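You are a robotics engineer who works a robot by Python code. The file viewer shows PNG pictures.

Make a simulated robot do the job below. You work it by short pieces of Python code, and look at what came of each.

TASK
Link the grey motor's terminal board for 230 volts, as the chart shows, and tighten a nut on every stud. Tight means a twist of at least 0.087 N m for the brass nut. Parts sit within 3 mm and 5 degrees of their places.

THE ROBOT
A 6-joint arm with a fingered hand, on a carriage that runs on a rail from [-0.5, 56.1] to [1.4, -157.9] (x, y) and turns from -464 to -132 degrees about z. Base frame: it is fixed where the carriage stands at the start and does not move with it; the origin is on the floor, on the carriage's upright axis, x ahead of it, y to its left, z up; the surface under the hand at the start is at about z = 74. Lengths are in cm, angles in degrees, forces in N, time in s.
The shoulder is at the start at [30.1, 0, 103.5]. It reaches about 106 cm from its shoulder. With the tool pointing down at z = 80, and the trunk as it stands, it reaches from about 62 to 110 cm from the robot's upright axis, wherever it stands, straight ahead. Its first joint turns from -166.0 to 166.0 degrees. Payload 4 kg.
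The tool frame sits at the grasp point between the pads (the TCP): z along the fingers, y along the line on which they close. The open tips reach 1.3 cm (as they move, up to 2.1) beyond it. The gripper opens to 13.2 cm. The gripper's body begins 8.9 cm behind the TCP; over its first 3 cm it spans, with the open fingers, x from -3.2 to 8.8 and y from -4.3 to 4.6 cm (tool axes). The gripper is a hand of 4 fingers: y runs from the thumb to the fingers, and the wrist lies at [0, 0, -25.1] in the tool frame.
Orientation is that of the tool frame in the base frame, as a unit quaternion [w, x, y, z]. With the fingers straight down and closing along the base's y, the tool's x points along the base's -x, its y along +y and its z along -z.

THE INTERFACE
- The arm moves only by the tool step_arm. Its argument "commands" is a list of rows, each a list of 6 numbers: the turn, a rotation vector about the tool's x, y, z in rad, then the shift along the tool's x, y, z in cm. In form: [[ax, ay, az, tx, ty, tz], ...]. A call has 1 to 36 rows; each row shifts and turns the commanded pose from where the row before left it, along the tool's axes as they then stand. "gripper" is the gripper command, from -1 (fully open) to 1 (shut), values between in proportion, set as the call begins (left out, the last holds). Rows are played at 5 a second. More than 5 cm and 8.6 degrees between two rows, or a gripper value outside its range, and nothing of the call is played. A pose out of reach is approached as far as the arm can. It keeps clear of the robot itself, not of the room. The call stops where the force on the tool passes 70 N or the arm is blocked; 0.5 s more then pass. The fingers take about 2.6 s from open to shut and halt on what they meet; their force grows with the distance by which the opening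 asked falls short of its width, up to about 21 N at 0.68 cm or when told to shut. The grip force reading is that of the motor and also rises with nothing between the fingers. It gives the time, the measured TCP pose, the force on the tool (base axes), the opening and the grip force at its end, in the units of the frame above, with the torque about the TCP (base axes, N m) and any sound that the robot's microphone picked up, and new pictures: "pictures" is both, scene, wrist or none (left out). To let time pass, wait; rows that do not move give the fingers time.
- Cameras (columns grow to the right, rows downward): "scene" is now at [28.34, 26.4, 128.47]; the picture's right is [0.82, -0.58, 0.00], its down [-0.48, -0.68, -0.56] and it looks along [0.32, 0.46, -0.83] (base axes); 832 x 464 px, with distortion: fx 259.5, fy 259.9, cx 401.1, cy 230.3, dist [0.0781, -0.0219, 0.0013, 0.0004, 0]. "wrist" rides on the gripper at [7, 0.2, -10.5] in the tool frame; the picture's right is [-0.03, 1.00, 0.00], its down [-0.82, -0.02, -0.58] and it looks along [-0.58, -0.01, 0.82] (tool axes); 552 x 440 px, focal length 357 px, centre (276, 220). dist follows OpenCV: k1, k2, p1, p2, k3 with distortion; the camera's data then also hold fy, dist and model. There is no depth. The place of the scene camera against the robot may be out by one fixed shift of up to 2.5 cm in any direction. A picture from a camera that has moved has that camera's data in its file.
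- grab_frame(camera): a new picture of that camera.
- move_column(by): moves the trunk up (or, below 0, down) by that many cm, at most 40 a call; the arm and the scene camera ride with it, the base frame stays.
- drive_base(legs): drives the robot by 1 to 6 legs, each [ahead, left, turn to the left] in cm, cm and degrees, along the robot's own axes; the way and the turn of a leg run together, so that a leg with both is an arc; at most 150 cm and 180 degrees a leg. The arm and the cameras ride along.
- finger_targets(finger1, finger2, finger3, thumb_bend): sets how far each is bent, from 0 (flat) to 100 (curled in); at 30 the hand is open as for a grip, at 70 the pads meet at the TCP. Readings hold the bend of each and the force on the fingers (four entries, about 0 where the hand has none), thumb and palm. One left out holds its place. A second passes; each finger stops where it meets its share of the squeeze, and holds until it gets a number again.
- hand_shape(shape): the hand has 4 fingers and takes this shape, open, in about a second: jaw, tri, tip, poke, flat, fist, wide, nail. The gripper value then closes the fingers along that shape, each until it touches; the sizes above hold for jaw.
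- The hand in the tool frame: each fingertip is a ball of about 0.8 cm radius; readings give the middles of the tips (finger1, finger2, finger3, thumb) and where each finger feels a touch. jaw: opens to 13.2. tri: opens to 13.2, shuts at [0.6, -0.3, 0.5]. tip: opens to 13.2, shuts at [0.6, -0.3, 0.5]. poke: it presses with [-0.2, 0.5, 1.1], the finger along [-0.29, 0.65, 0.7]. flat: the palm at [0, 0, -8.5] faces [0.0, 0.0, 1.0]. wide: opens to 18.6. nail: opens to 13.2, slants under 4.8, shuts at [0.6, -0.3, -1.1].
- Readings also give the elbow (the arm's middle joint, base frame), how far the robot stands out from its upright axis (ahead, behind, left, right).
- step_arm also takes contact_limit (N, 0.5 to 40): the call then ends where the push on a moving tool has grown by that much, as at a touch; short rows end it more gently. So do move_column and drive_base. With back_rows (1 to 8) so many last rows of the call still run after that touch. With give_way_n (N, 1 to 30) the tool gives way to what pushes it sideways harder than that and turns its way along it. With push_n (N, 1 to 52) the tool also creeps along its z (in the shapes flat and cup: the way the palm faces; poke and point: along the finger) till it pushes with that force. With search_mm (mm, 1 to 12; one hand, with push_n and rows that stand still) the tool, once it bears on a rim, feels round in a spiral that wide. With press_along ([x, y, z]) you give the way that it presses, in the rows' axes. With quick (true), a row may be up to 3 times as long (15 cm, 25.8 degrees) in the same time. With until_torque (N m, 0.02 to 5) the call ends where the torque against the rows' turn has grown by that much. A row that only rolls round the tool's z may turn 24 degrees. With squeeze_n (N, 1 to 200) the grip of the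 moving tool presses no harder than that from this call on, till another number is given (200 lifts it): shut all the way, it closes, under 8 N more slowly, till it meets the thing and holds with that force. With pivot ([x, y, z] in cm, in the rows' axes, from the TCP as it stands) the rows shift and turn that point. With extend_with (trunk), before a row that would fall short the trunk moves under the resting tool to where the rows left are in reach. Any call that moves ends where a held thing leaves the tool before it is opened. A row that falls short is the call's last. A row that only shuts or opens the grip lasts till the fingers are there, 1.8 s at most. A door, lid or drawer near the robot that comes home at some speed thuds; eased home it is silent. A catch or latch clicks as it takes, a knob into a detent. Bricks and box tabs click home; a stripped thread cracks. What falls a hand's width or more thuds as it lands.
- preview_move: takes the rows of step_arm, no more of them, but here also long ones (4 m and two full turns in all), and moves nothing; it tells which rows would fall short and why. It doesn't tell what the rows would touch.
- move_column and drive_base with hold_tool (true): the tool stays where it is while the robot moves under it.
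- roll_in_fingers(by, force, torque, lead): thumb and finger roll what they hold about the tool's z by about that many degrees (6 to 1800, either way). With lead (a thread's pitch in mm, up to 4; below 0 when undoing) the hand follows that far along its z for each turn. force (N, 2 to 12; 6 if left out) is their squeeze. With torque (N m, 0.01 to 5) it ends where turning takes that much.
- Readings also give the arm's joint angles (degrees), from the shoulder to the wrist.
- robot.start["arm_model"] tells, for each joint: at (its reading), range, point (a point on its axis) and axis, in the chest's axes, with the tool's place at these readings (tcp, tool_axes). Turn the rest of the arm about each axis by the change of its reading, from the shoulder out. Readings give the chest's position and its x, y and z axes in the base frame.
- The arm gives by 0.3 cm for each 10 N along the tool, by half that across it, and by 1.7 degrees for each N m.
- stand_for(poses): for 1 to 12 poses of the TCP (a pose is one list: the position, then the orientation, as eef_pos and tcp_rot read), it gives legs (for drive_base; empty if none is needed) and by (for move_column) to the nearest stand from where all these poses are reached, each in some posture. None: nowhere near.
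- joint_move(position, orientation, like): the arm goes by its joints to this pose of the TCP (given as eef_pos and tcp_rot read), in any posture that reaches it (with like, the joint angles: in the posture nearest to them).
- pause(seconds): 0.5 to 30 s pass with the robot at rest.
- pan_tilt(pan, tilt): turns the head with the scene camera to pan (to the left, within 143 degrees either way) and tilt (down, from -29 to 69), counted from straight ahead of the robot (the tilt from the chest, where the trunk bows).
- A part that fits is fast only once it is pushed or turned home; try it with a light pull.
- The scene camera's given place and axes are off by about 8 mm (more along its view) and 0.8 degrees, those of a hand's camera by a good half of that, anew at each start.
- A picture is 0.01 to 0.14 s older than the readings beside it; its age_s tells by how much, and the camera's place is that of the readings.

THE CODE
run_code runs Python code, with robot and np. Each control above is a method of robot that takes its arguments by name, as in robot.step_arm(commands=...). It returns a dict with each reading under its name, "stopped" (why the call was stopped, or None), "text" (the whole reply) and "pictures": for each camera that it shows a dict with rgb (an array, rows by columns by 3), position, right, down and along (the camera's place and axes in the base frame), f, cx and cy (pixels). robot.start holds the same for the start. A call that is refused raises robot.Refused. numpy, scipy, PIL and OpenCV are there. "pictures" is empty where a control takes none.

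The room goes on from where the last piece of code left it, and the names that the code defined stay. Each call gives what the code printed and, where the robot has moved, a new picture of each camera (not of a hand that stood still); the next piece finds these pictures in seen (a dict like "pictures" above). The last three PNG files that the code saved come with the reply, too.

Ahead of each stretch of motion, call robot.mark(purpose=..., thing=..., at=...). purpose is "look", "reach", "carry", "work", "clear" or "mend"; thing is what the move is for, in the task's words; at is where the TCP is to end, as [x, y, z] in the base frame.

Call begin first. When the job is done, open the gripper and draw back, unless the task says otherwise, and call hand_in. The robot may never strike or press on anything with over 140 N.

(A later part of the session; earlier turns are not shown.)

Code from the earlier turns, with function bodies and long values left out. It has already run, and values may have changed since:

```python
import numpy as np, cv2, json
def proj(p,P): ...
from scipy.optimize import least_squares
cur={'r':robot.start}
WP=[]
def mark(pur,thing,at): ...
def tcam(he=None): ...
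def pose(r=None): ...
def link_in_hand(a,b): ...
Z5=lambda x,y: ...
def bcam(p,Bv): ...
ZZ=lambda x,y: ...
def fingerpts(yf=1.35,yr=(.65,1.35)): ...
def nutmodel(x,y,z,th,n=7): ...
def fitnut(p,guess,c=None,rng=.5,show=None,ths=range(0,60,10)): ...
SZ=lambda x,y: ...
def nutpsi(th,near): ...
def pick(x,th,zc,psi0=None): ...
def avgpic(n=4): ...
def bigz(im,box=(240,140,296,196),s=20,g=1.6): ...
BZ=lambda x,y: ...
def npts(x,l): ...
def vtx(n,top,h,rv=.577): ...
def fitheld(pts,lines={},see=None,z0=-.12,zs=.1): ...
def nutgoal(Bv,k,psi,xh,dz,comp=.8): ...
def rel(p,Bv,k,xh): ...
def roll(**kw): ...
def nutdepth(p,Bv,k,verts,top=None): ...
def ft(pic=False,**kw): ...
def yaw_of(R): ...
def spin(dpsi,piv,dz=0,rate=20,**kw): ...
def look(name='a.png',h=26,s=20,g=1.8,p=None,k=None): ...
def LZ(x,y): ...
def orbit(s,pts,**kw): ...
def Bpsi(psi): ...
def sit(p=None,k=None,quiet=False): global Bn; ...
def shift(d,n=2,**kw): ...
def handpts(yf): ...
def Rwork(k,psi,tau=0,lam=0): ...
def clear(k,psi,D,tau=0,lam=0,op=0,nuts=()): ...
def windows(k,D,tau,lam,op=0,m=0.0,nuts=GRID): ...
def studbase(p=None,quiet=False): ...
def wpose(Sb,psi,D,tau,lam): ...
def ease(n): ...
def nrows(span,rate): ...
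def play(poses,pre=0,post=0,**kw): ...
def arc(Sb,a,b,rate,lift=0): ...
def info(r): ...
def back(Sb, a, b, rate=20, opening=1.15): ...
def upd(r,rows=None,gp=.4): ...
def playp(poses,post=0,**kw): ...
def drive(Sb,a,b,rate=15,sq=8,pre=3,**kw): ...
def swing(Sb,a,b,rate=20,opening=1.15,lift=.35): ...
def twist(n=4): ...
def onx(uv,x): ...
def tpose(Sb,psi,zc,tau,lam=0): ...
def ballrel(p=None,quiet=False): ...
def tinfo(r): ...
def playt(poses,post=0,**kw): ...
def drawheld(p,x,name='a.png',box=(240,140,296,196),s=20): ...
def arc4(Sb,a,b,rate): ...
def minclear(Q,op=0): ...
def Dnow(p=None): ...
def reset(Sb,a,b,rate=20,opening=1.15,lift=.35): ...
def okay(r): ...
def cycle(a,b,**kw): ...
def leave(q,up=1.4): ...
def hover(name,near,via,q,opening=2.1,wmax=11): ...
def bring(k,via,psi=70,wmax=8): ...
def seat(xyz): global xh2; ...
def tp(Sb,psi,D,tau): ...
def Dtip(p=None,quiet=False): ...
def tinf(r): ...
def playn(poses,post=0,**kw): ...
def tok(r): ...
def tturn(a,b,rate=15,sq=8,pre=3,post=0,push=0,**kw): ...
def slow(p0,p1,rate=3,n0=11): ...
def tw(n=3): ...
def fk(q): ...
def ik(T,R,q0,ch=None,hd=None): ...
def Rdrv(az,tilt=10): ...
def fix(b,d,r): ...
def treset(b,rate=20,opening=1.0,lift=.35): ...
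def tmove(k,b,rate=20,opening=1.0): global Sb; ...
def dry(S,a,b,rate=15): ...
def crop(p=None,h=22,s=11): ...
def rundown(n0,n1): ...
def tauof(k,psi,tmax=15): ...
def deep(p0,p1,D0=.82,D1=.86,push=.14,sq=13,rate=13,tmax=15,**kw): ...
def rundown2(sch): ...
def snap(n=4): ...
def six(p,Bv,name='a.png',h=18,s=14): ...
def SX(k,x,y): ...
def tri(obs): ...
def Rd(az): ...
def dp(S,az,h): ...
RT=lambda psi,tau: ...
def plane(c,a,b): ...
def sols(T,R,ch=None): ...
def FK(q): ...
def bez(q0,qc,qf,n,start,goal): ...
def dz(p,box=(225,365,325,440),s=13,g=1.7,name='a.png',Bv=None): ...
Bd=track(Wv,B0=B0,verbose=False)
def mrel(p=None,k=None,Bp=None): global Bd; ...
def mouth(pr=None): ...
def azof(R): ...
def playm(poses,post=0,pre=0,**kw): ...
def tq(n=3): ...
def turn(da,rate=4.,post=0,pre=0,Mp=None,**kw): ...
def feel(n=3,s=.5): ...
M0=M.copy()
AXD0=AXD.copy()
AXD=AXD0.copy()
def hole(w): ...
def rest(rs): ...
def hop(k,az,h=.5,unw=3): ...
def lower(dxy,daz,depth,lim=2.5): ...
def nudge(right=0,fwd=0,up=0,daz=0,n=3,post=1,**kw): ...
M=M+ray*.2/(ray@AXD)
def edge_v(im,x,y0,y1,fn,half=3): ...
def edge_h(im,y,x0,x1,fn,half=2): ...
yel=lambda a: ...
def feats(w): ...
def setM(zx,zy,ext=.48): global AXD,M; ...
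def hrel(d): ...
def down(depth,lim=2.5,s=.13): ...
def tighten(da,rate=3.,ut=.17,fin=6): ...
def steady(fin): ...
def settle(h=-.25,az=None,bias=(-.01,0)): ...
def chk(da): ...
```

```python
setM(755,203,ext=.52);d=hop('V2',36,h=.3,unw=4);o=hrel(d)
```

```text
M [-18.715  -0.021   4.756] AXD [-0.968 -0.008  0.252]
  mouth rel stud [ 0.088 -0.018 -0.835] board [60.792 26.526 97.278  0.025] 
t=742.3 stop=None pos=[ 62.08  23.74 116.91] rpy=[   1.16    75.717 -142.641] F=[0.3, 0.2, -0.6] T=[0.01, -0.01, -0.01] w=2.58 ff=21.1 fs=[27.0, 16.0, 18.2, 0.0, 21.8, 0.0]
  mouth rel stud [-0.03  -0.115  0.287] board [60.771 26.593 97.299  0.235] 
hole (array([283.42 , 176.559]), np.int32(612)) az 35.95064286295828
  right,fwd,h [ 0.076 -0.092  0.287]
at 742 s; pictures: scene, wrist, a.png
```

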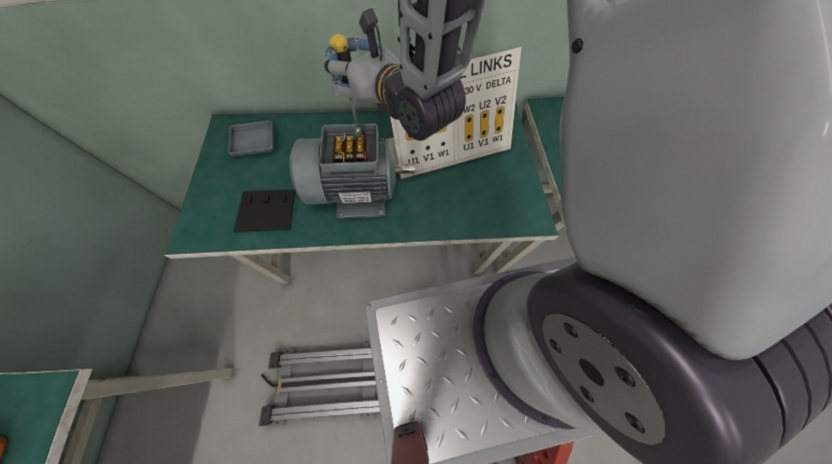

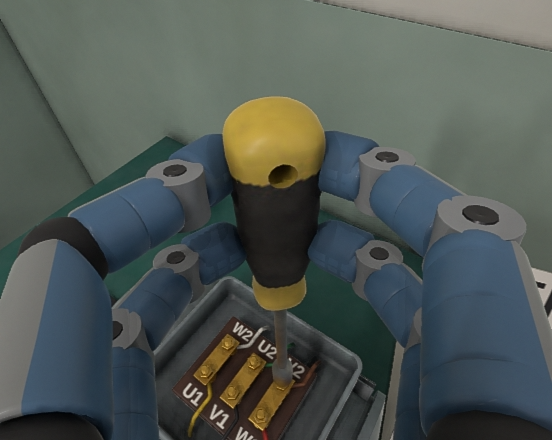

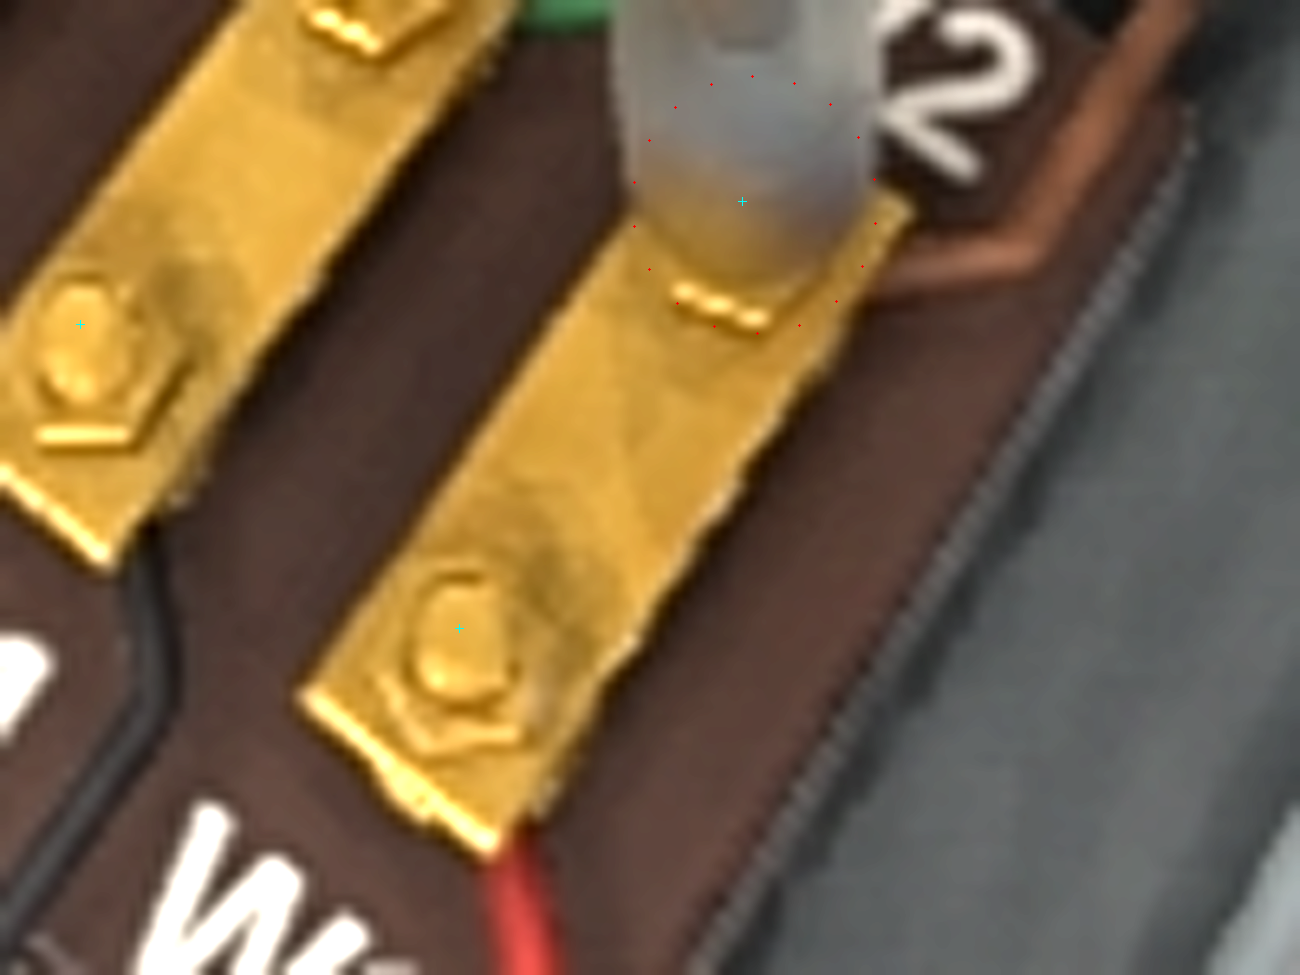

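```python
setM(749,168,ext=.52);o=hrel(mrel(WP[-1]));print(cur['r']['touch'],cur['r']['fingertips'])
ZB_=(225,345,325,420)
dz.__defaults__=(ZB_,)+dz.__defaults__[1:]
def setM(zx,zy,ext=.52):
    global M,AXD
    uv=np.array([ZB_[0]+zx/13-.5,ZB_[1]+zy/13-.5]);c=tcam()
    o=least_squares(lambda x:np.r_[proj(c,x)[0]-uv,((x-M0)@AXD0-ext)*10],M);M=o.x
    piv=M0-AXD0*15.5;AXD=(M-piv)/np.linalg.norm(M-piv);print('M',M,'AXD',AXD)
setM(749,168+260)
o=settle(-.22)
```

```text
M [-18.678  -0.053   4.956] AXD [-0.964 -0.01   0.267]
  mouth rel stud [0.114 0.03  0.272] board [60.771 26.593 97.299  0.235] 
  right,fwd,h [0.043 0.11  0.272]
[[1.73, 1.56, 0.59], [-1.75, 1.63, 0.63], [-1.68, -1.41, 0.46], [1.9, -1.29, 0.36]] [[1.76, 1.77, 0.33], [-1.78, 2.0, 0.31], [-1.79, -1.88, 0.32], [1.89, -1.62, 0.26]]
M [-18.678  -0.053   4.956] AXD [-0.968 -0.009  0.251]
  mouth rel stud [0.114 0.03  0.272] board [60.771 26.593 97.299  0.235] 
t=743.4 stop=None pos=[ 61.91  23.67 116.34] rpy=[   1.16    75.717 -142.641] F=[0.9, 0.2, -0.4] T=[-0.01, 0.03, -0.01] w=2.58 ff=21.0 fs=[27.0, 15.8, 18.2, 0.1, 21.7, 0.1]
  mouth rel stud [-0.008  0.106 -0.244] board [60.732 26.449 97.295  0.291] 
  right,fwd,h [-0.09   0.056 -0.244]
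az 35.99293419495549
at 743 s; pictures: scene, wrist, a.png
```

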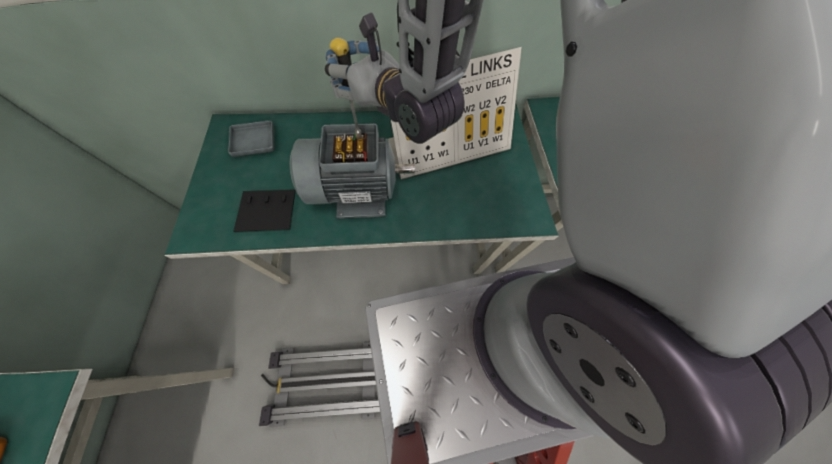

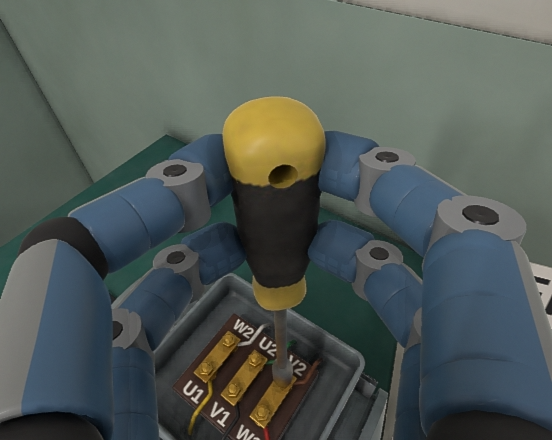

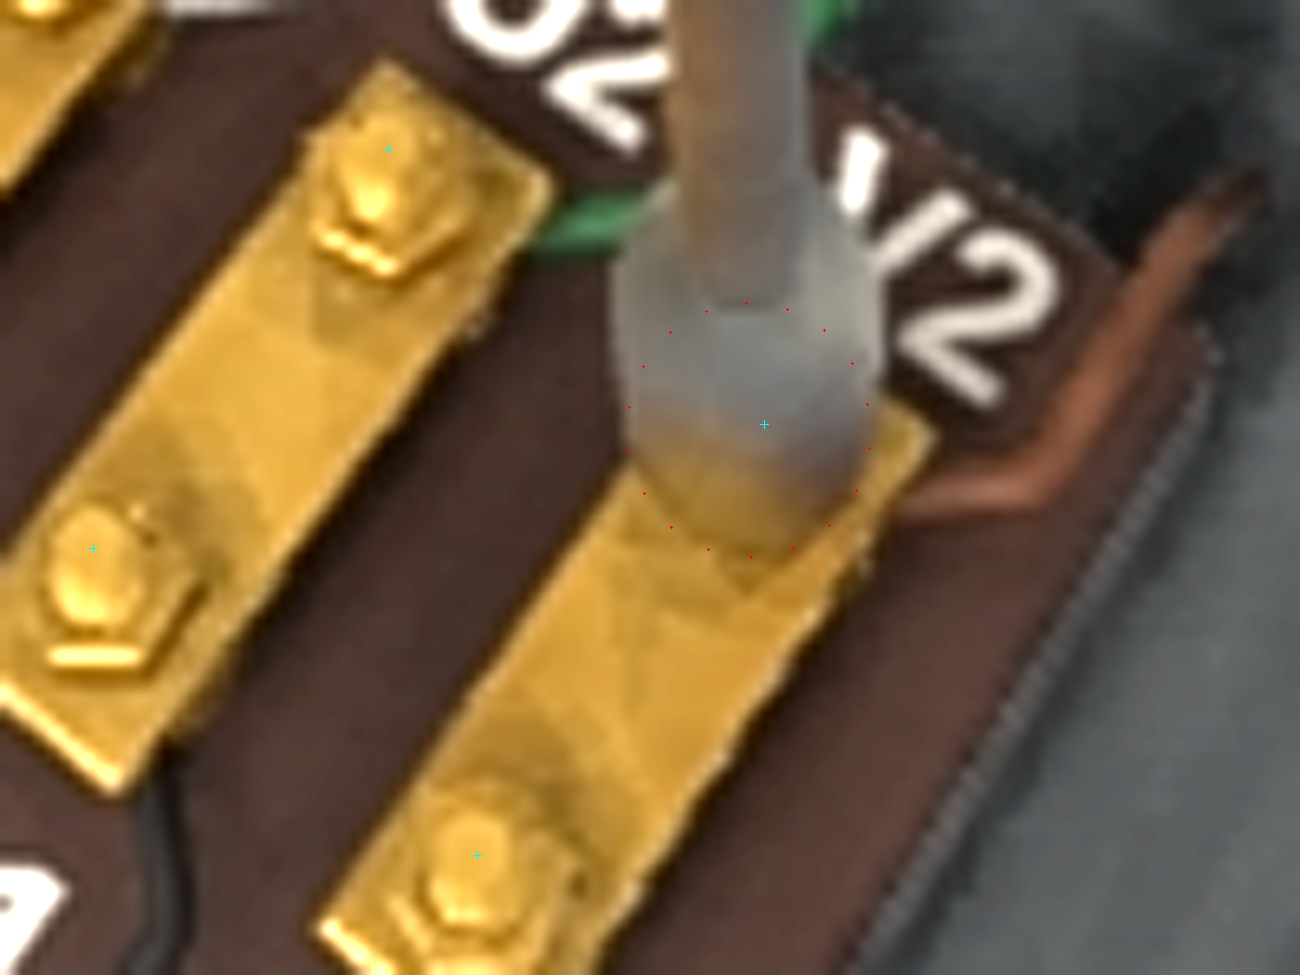

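```python
def down(depth,right=0,fwd=0,lim=2.5,s=.13):
    p,R=pose();a=np.radians(azof(R));d=right*np.array([np.sin(a),-np.cos(a),0])+fwd*np.array([np.cos(a),np.sin(a),0])
    ds=[.03,.12]+list(np.arange(.12+s,depth-.03,s))+[depth]
    mark('work',f"nut driver onto the nut on {cur['stud']}",p+[0,0,-depth])
    r=play([(p+d+[0,0,-z],R) for z in ds],contact_limit=lim);w=snap(4);o=hrel(mrel(w));dz(w,Bv=Bd);print('az',azof(pose()[1]));return r
r=down(.85,.06,-.05)
```

```text
t=745.6 stop=stopped in row 8: the force on the tool changed by as much as was asked; the commanded pose now lies on the row's line, as far along as the tool got pos=[ 61.98  23.68 115.65] rpy=[   0.963   75.638 -142.658] F=[0.2, -0.2, 0.4] T=[0.01, -0.02, -0.02] w=2.58 ff=21.1 fs=[27.1, 15.9, 18.3, 0.0, 21.7, 0.1]
  mouth rel stud [-0.012 -0.009 -0.894] board [60.715 26.552 97.216  0.591] 
  right,fwd,h [ 0.    -0.015 -0.894]
az 36.34814489899234
at 746 s; pictures: scene, wrist, a.png
```

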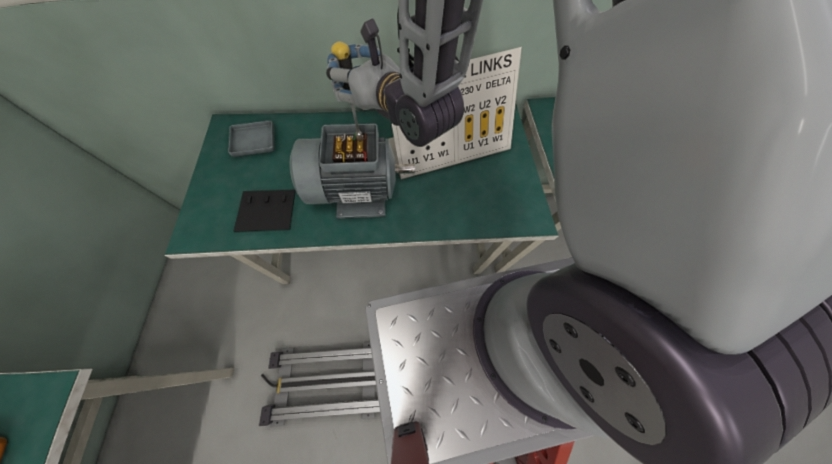

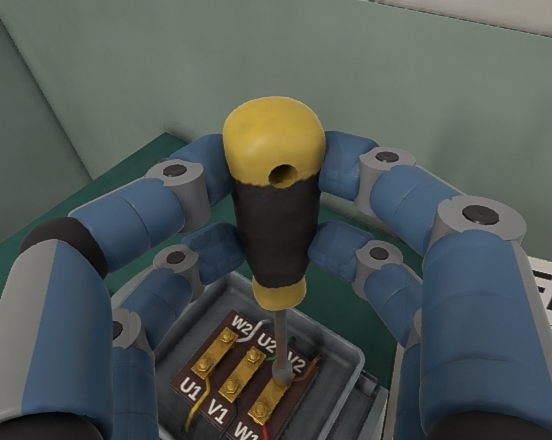

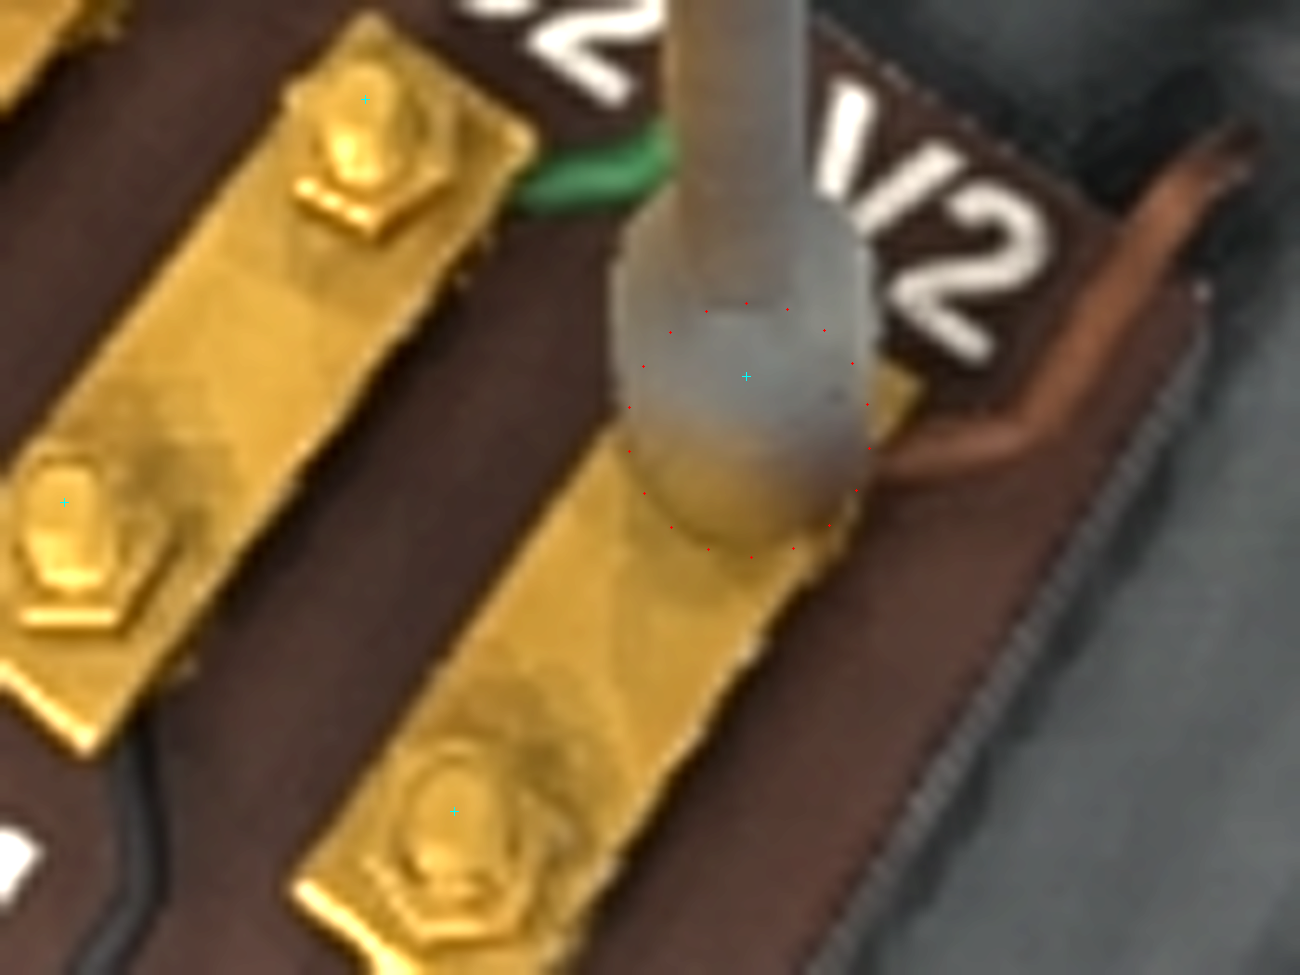

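```python
chk(-102)
T=tighten(-88,rate=3.1,fin=13)
```

```text
t=748.7 stop=stopped in row 10: the torque grew by the amount asked; the commanded pose is now the measured one pos=[ 61.93  23.87 115.74] rpy=[   1.213   75.639 -164.953] F=[0.1, 0.5, 0.3] T=[-0.09, 0.05, -0.04] w=2.58 ff=21.2 fs=[26.7, 17.1, 18.1, 0.1, 21.3, 0.0]
  az 13.8 mouth [62.106 23.863 96.416] mean None
t=750.8 stop=None pos=[ 61.92  23.89 115.73] rpy=[   1.034   75.866 -177.742] F=[-1.1, 0.1, 0.4] T=[0.03, 0.06, 0.11] w=2.58 ff=21.0 fs=[26.7, 16.9, 18.5, 0.0, 22.1, 0.1]
  az 1.2 mouth [62.166 23.863 96.407] mean None
F [-0.827  0.503  0.193] T [0.053 0.1   0.103] Tz [0.1  0.1  0.11] P [ 61.92  23.89 115.74] tips [[1.76, 1.77, 0.33], [-1.78, 2.0, 0.31], [-1.78, -1.76, 0.38], [1.89, -1.62, 0.26]] touch [[1.74, 1.45, 0.45], [-1.82, 1.61, 0.63], [-1.84, -1.44, 0.48], [1.79, -1.25, 0.4]]
twist {'W2': 0.135, 'U1': 0.165, 'V1': 0.16, 'W1': 0.14, 'V2': 0.105}
  mouth rel stud [-0.049  0.029 -0.877] board [60.753 26.634 97.291  0.039] 
  right,fwd,h [-0.029 -0.048 -0.877]
at 752 s; pictures: scene, wrist, a.png
```

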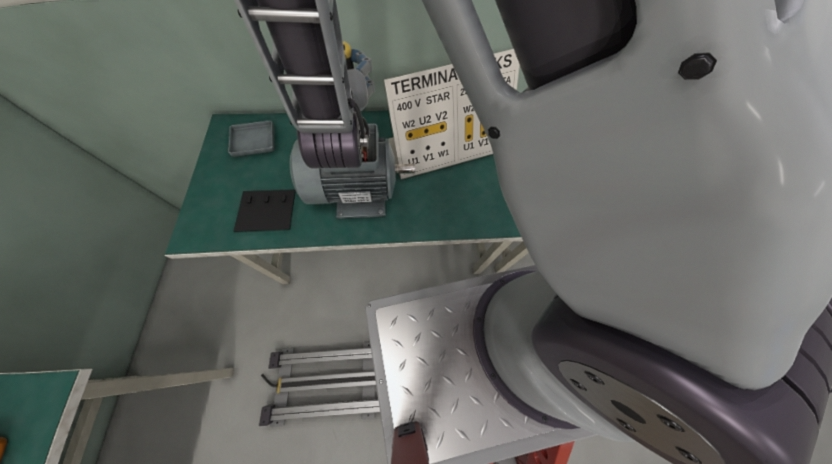

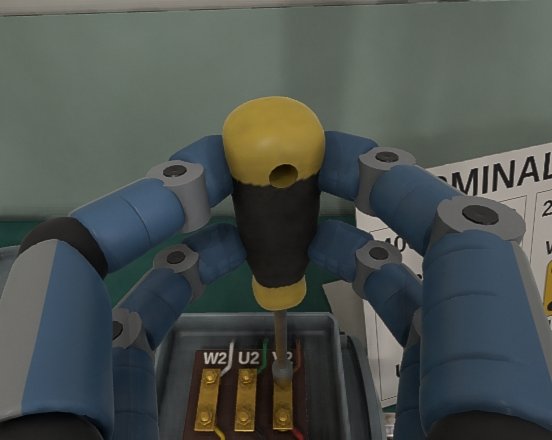

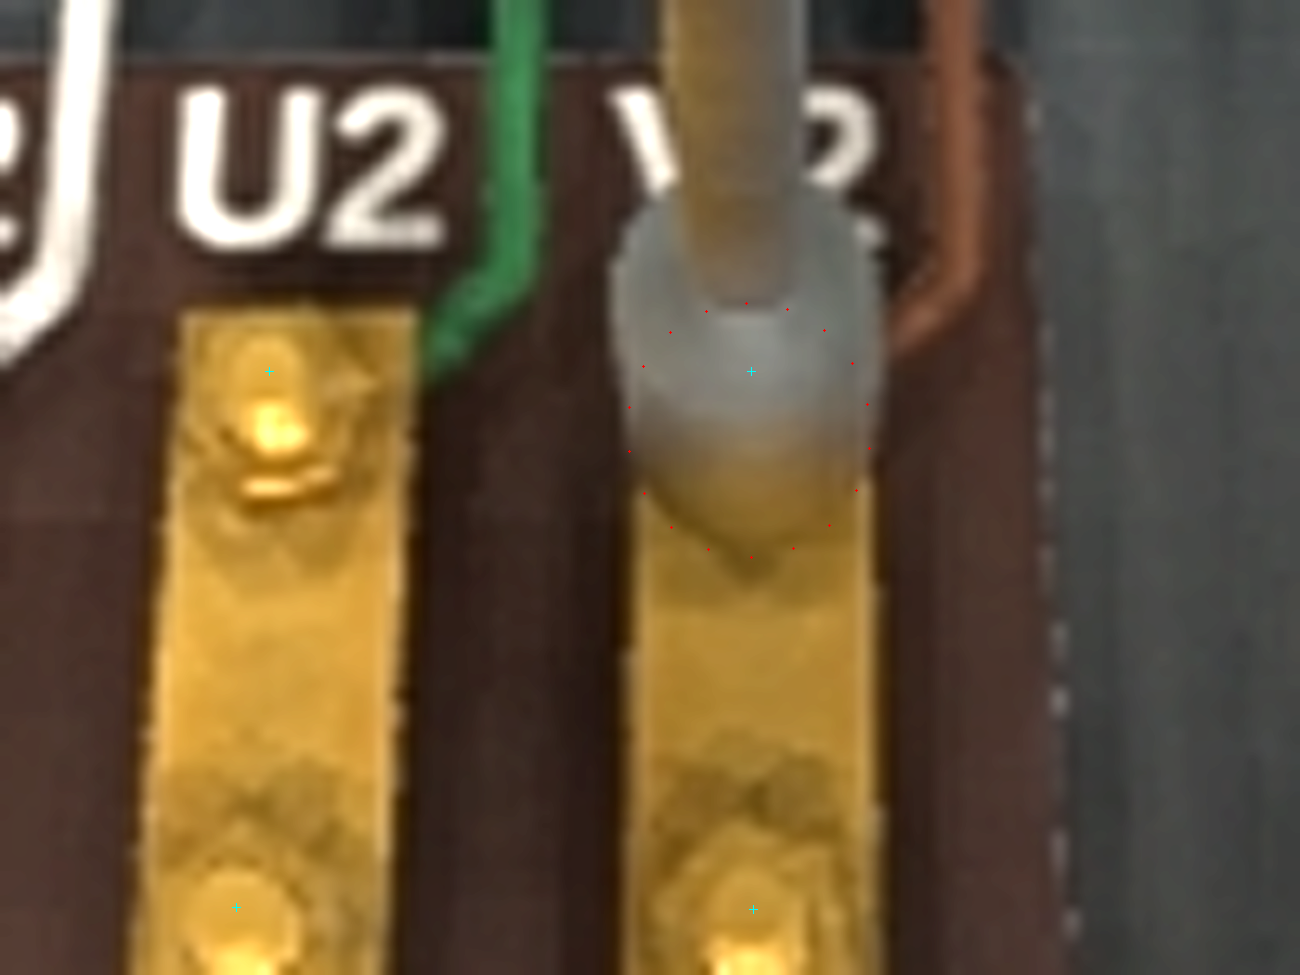

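```python
T=steady(13)
```

```text
t=754.4 stop=None pos=[ 61.93  24.03 115.71] rpy=[  0.695  75.645 168.916] F=[-0.9, 0.3, 0.5] T=[0.19, 0.08, 0.16] w=2.57 ff=21.0 fs=[26.0, 16.3, 19.2, 0.0, 24.6, 0.0]
  az -11.8 mouth [62.096 23.99  96.386] mean None
F [-0.85   1.173  0.14 ] T [0.123 0.07  0.133] Tz [0.14 0.1  0.16] P [ 61.9   24.05 115.71] tips [[1.76, 1.77, 0.33], [-1.78, 2.0, 0.31], [-1.78, -1.76, 0.38], [1.89, -1.62, 0.26]] touch [[1.71, 1.51, 0.54], [-1.83, 1.65, 0.61], [-1.82, -1.4, 0.41], [1.74, -1.3, 0.38]]
twist {'W2': 0.135, 'U1': 0.165, 'V1': 0.16, 'W1': 0.14, 'V2': 0.14}
  mouth rel stud [-0.055  0.058 -0.889] board [60.758 26.605 97.303  0.051] 
  right,fwd,h [-0.045 -0.065 -0.889]
at 756 s; pictures: scene, wrist, a.png
```

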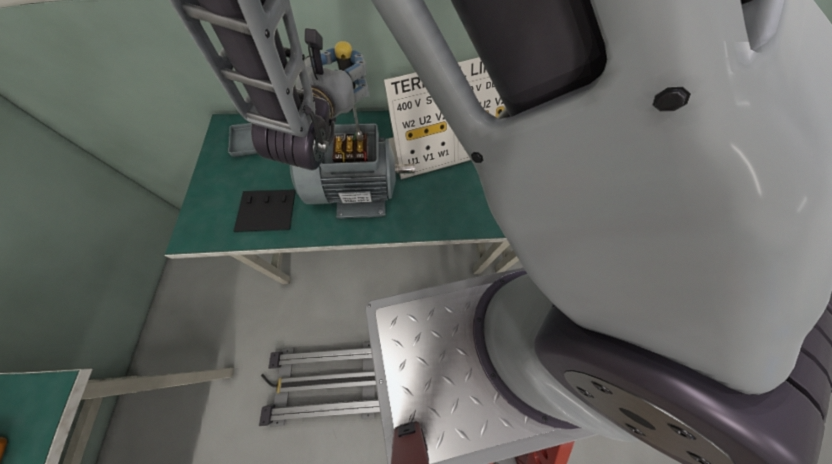

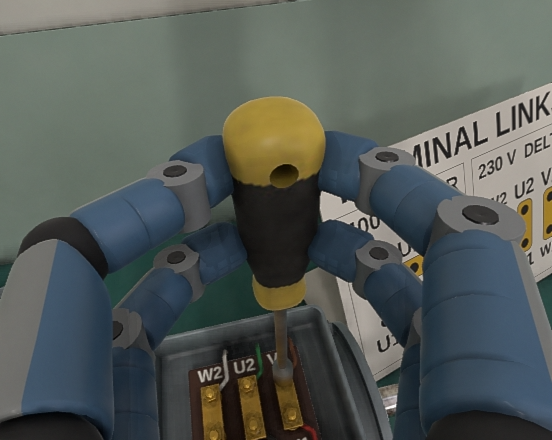

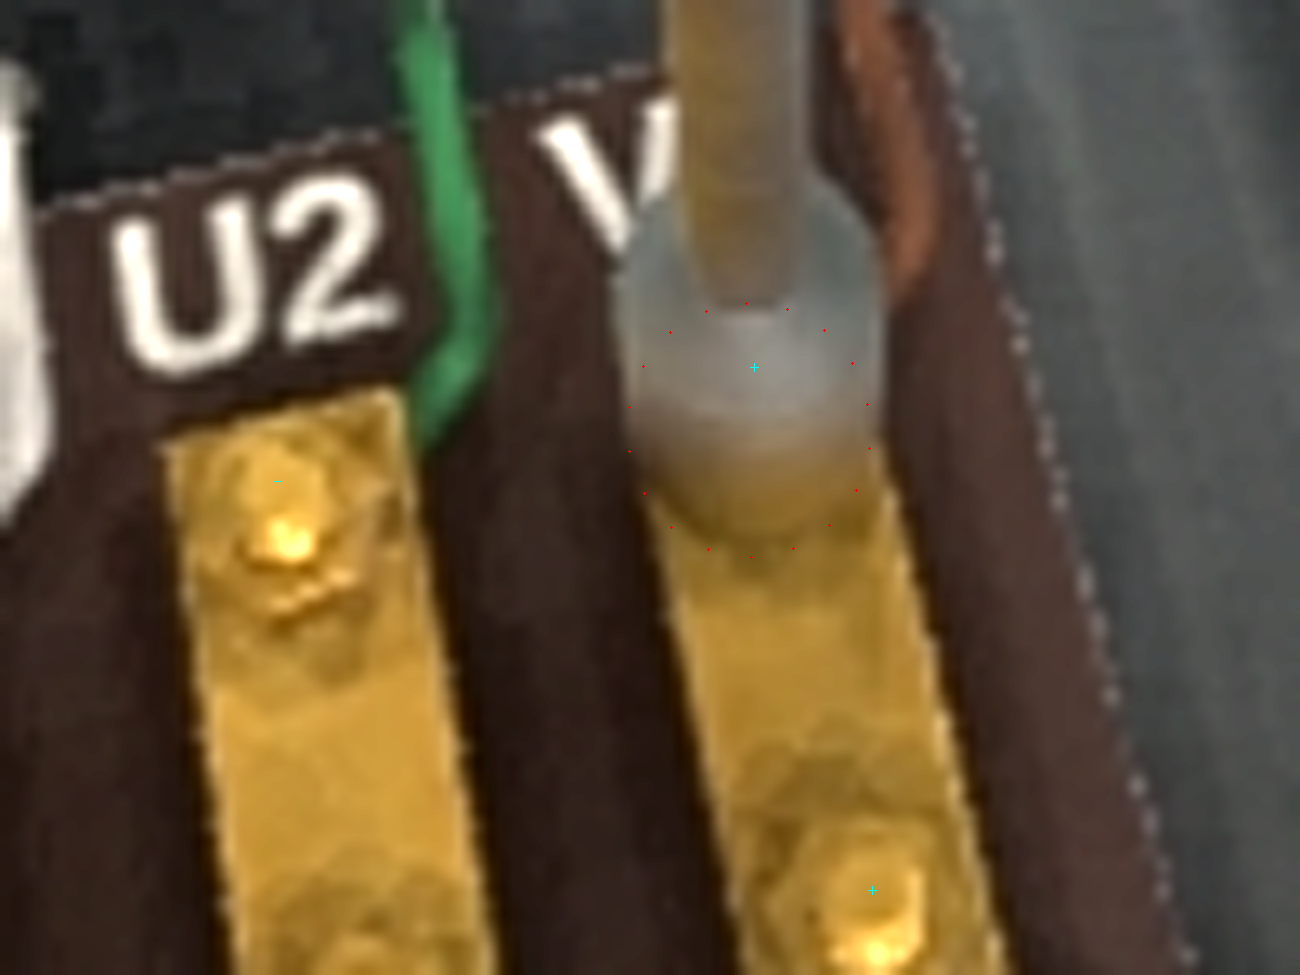

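```python
setM(755,428-45);d=hop('U2',27.5,h=.3,unw=4);o=hrel(d)
```

```text
M [-18.631  -0.013   5.214] AXD [-0.964 -0.006  0.267]
  mouth rel stud [ 0.193 -0.037 -0.907] board [60.758 26.605 97.303  0.051] 
t=758.8 stop=None pos=[ 61.99  26.52 116.78] rpy=[   1.575   74.741 -150.69 ] F=[-0.3, 0.5, -0.5] T=[0.0, 0.02, 0.01] w=2.57 ff=20.6 fs=[26.0, 16.0, 17.3, 0.0, 24.0, 0.0]
  mouth rel stud [ 0.055 -0.048  0.181] board [60.691 26.589 97.354  0.243] 
hole (array([281.843, 176.657]), np.int32(548)) az 27.4674455805735
  right,fwd,h [0.068 0.026 0.181]
at 759 s; pictures: scene, wrist, a.png
```

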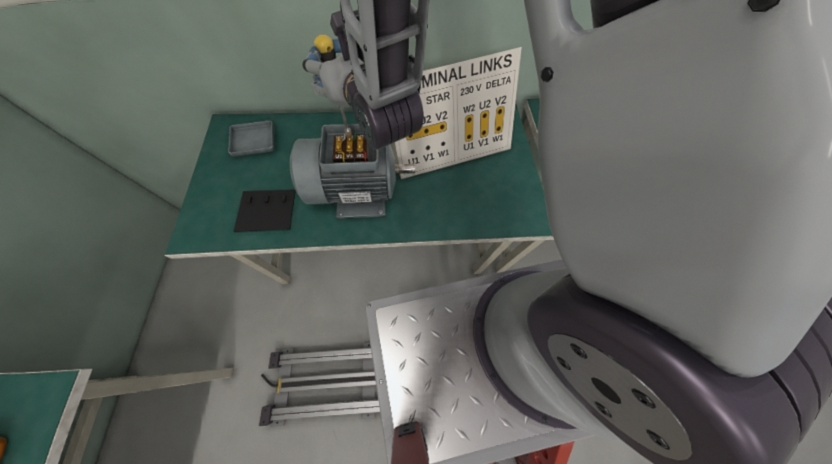

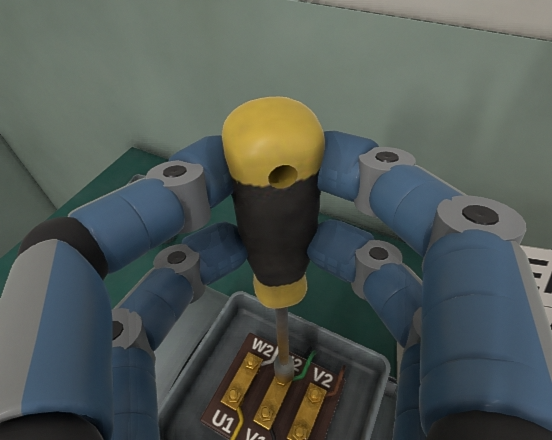

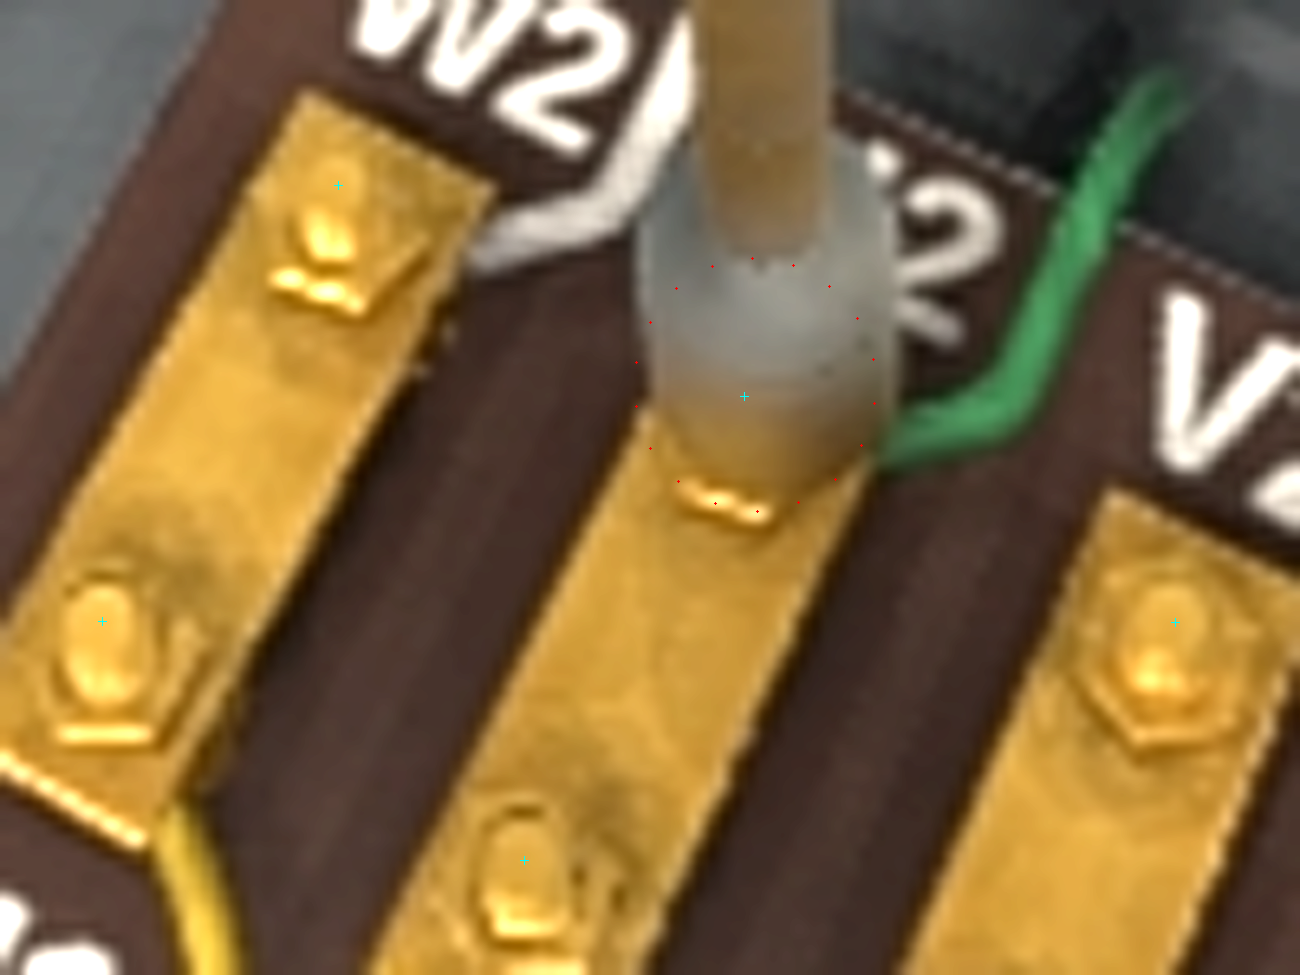

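```python
setM(772,380);o=hrel(mrel(WP[-1]));o=settle(-.22,bias=(.01,-.03))
```

```text
M [-18.629   0.089   5.23 ] AXD [-0.964 -0.     0.268]
  mouth rel stud [ 0.116 -0.131  0.18 ] board [60.691 26.589 97.354  0.243] 
  right,fwd,h [0.17  0.042 0.18 ]
  mouth rel stud [ 0.116 -0.131  0.18 ] board [60.691 26.589 97.354  0.243] 
t=760.0 stop=None pos=[ 61.92  26.61 116.41] rpy=[   0.576   74.646 -151.768] F=[-0.5, -0.2, -1.7] T=[0.04, 0.03, 0.02] w=2.57 ff=20.8 fs=[26.1, 15.9, 17.4, 0.1, 24.0, 0.0]
  mouth rel stud [-0.06   0.005 -0.146] board [60.72  26.552 97.25   0.203] 
  right,fwd,h [-0.032 -0.051 -0.146]
az 27.500883219389298
at 760 s; pictures: scene, wrist, a.png
```

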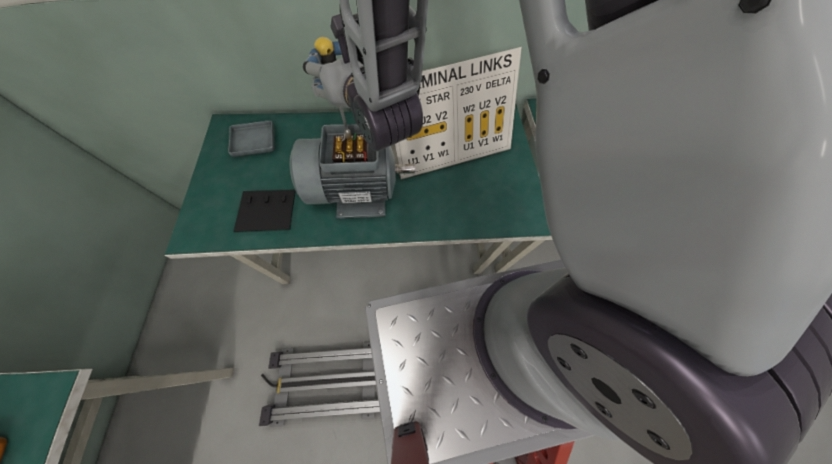

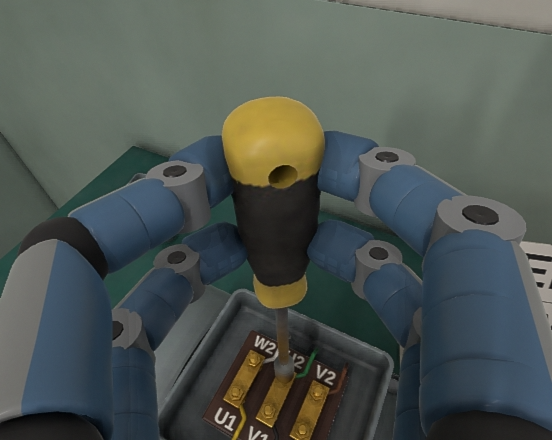

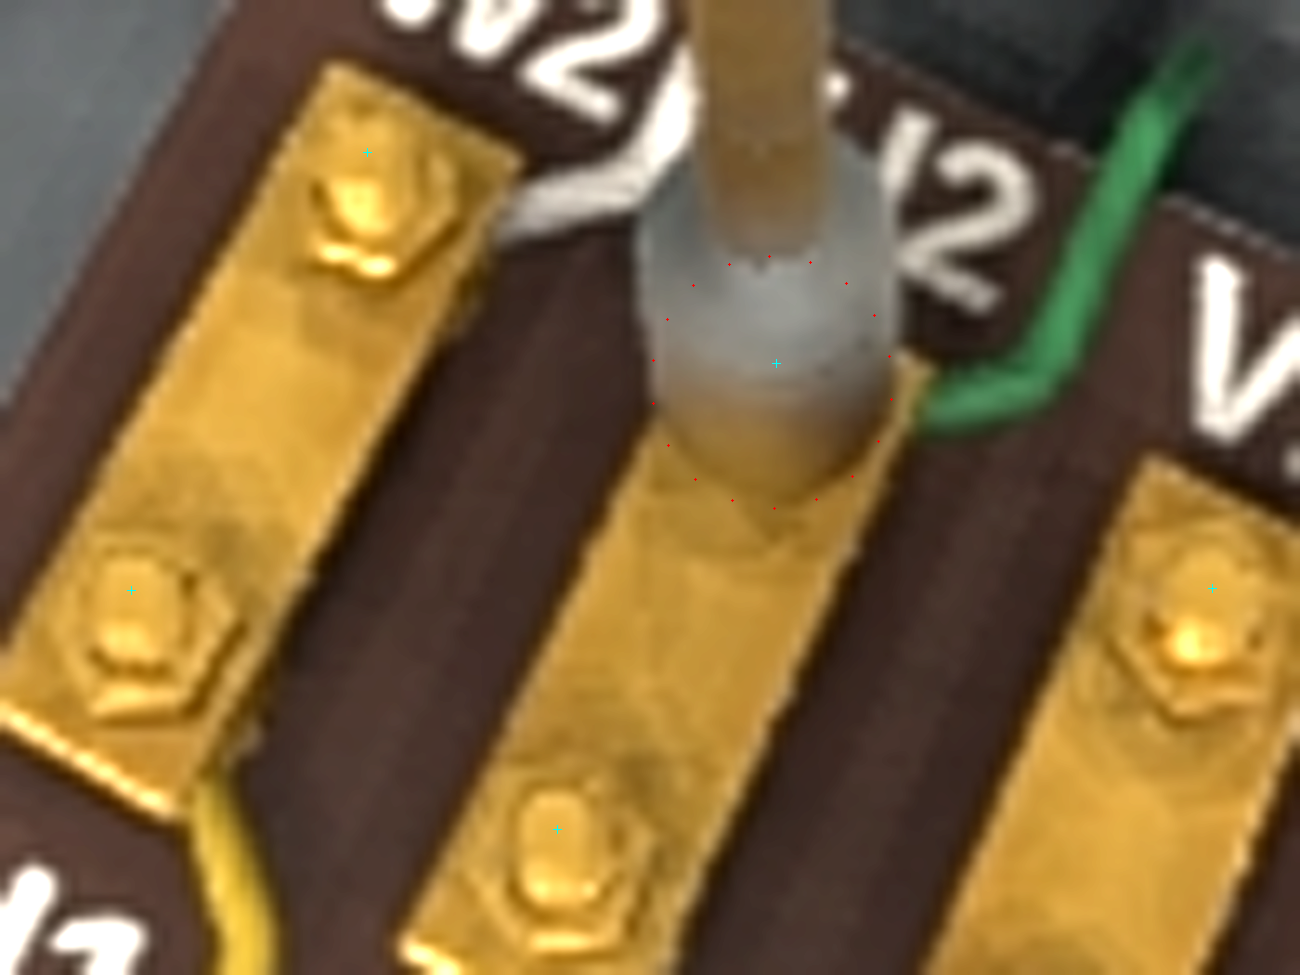

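```python
r=down(.94,.02,.015)
```

```text
t=762.4 stop=stopped in row 9: the force on the tool changed by as much as was asked; the commanded pose now lies on the row's line, as far along as the tool got pos=[ 61.98  26.59 115.68] rpy=[   0.576   74.646 -151.768] F=[-0.8, -0.6, 0.4] T=[0.0, 0.01, 0.01] w=2.57 ff=20.7 fs=[26.2, 16.1, 17.6, 0.0, 24.0, 0.1]
  mouth rel stud [-0.016 -0.006 -0.908] board [60.759 26.513 97.237  0.41 ] 
  right,fwd,h [-0.002 -0.017 -0.908]
az 27.63476342300562
at 762 s; pictures: scene, wrist, a.png
```

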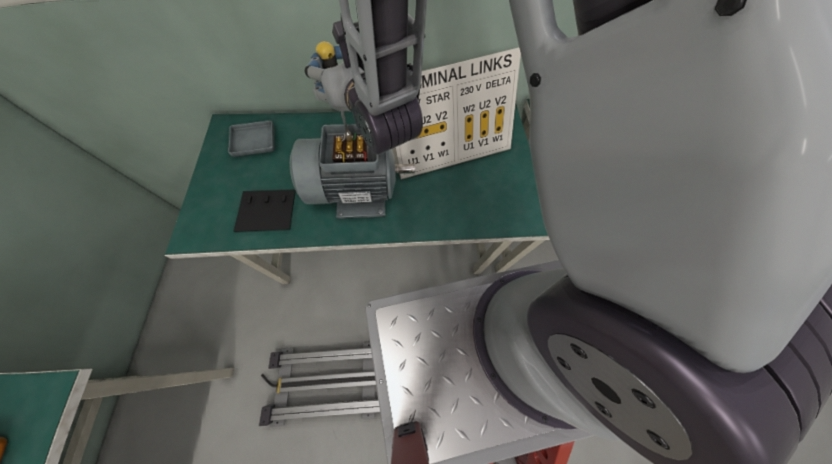

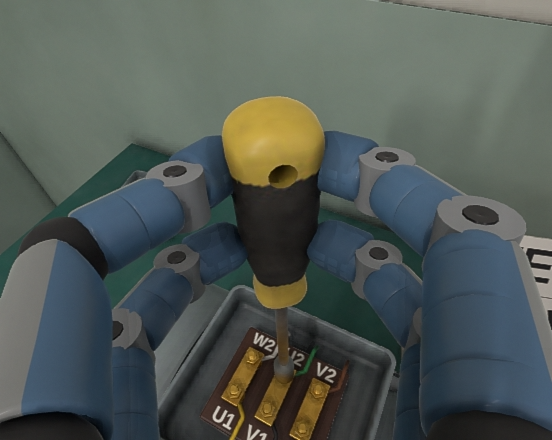

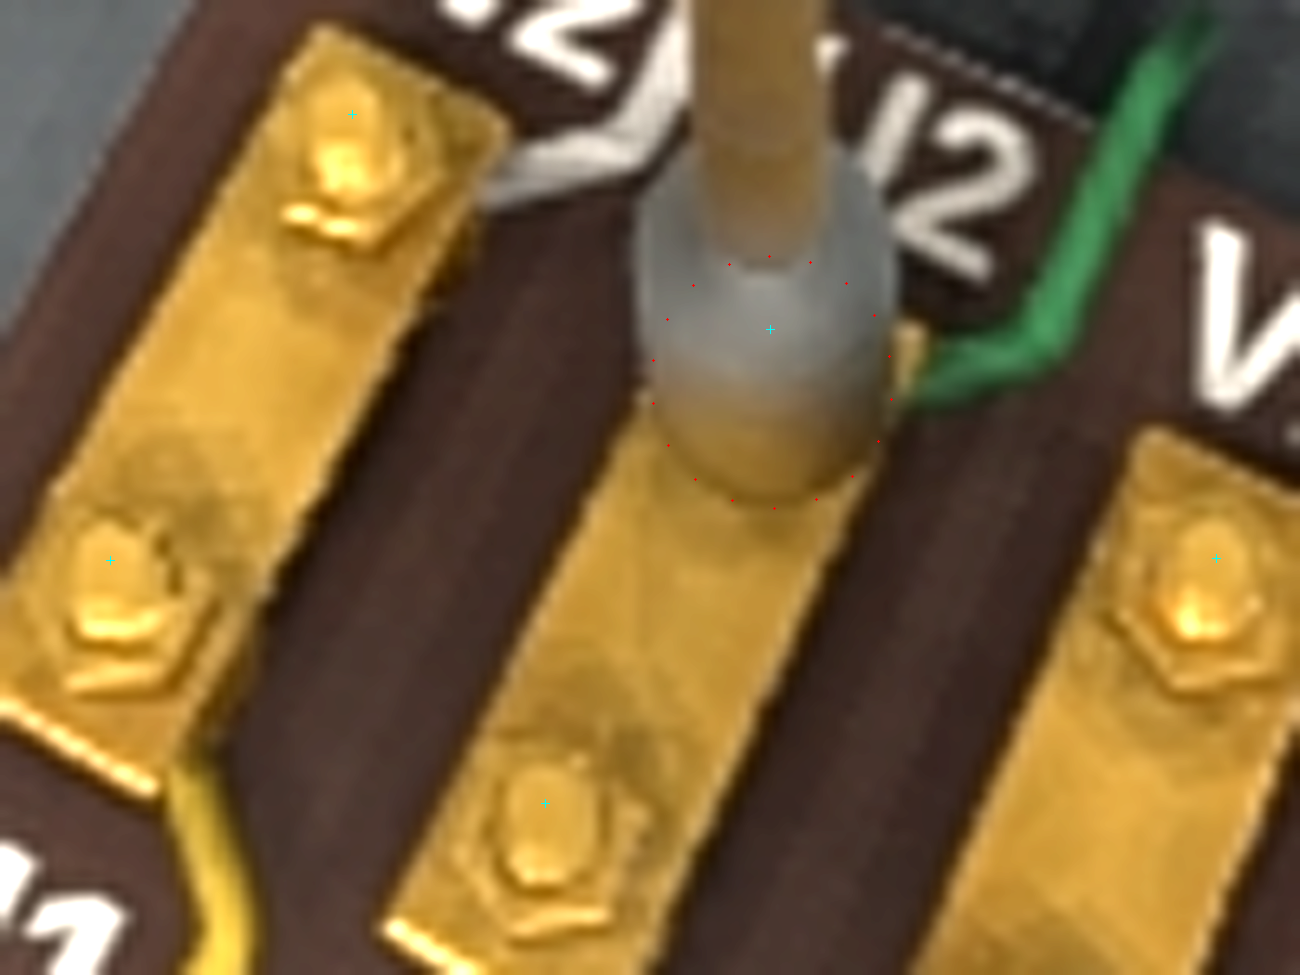

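```python
chk(-92)
T=tighten(-72,rate=3.1,ut=.19,fin=14)
```

```text
t=769.1 stop=stopped in row 17: the torque grew by the amount asked; the commanded pose is now the measured one pos=[ 62.04  26.68 115.76] rpy=[  0.046  74.531 161.821] F=[-1.0, 0.2, 1.3] T=[0.03, 0.09, 0.05] w=2.56 ff=20.9 fs=[26.6, 16.7, 19.0, 0.0, 23.5, 0.0]
  az -18.2 mouth [62.079 26.569 96.411] mean None
t=771.5 stop=None pos=[ 62.07  26.71 115.76] rpy=[  0.539  74.4   148.637] F=[-1.1, 0.8, 0.6] T=[0.12, 0.06, 0.18] w=2.57 ff=21.5 fs=[26.8, 16.7, 19.2, 0.0, 24.4, 0.1]
  az -31.9 mouth [62.021 26.578 96.411] mean None
F [-1.01   1.01  -0.313] T [0.137 0.047 0.2  ] Tz [0.19 0.22 0.19] P [ 62.07  26.71 115.76] tips [[1.76, 1.77, 0.33], [-1.78, 2.0, 0.31], [-1.78, -1.76, 0.38], [1.89, -1.62, 0.26]] touch [[1.65, 1.52, 0.41], [-1.81, 1.52, 0.49], [-1.78, -1.28, 0.43], [1.84, -1.29, 0.44]]
twist {'W2': 0.135, 'U1': 0.165, 'V1': 0.16, 'W1': 0.14, 'V2': 0.14, 'U2': 0.195}
  mouth rel stud [-0.044 -0.057 -0.952] board [60.723 26.627 97.36  -0.039] 
  right,fwd,h [ 0.072 -0.007 -0.952]
at 773 s; pictures: scene, wrist, a.png
```

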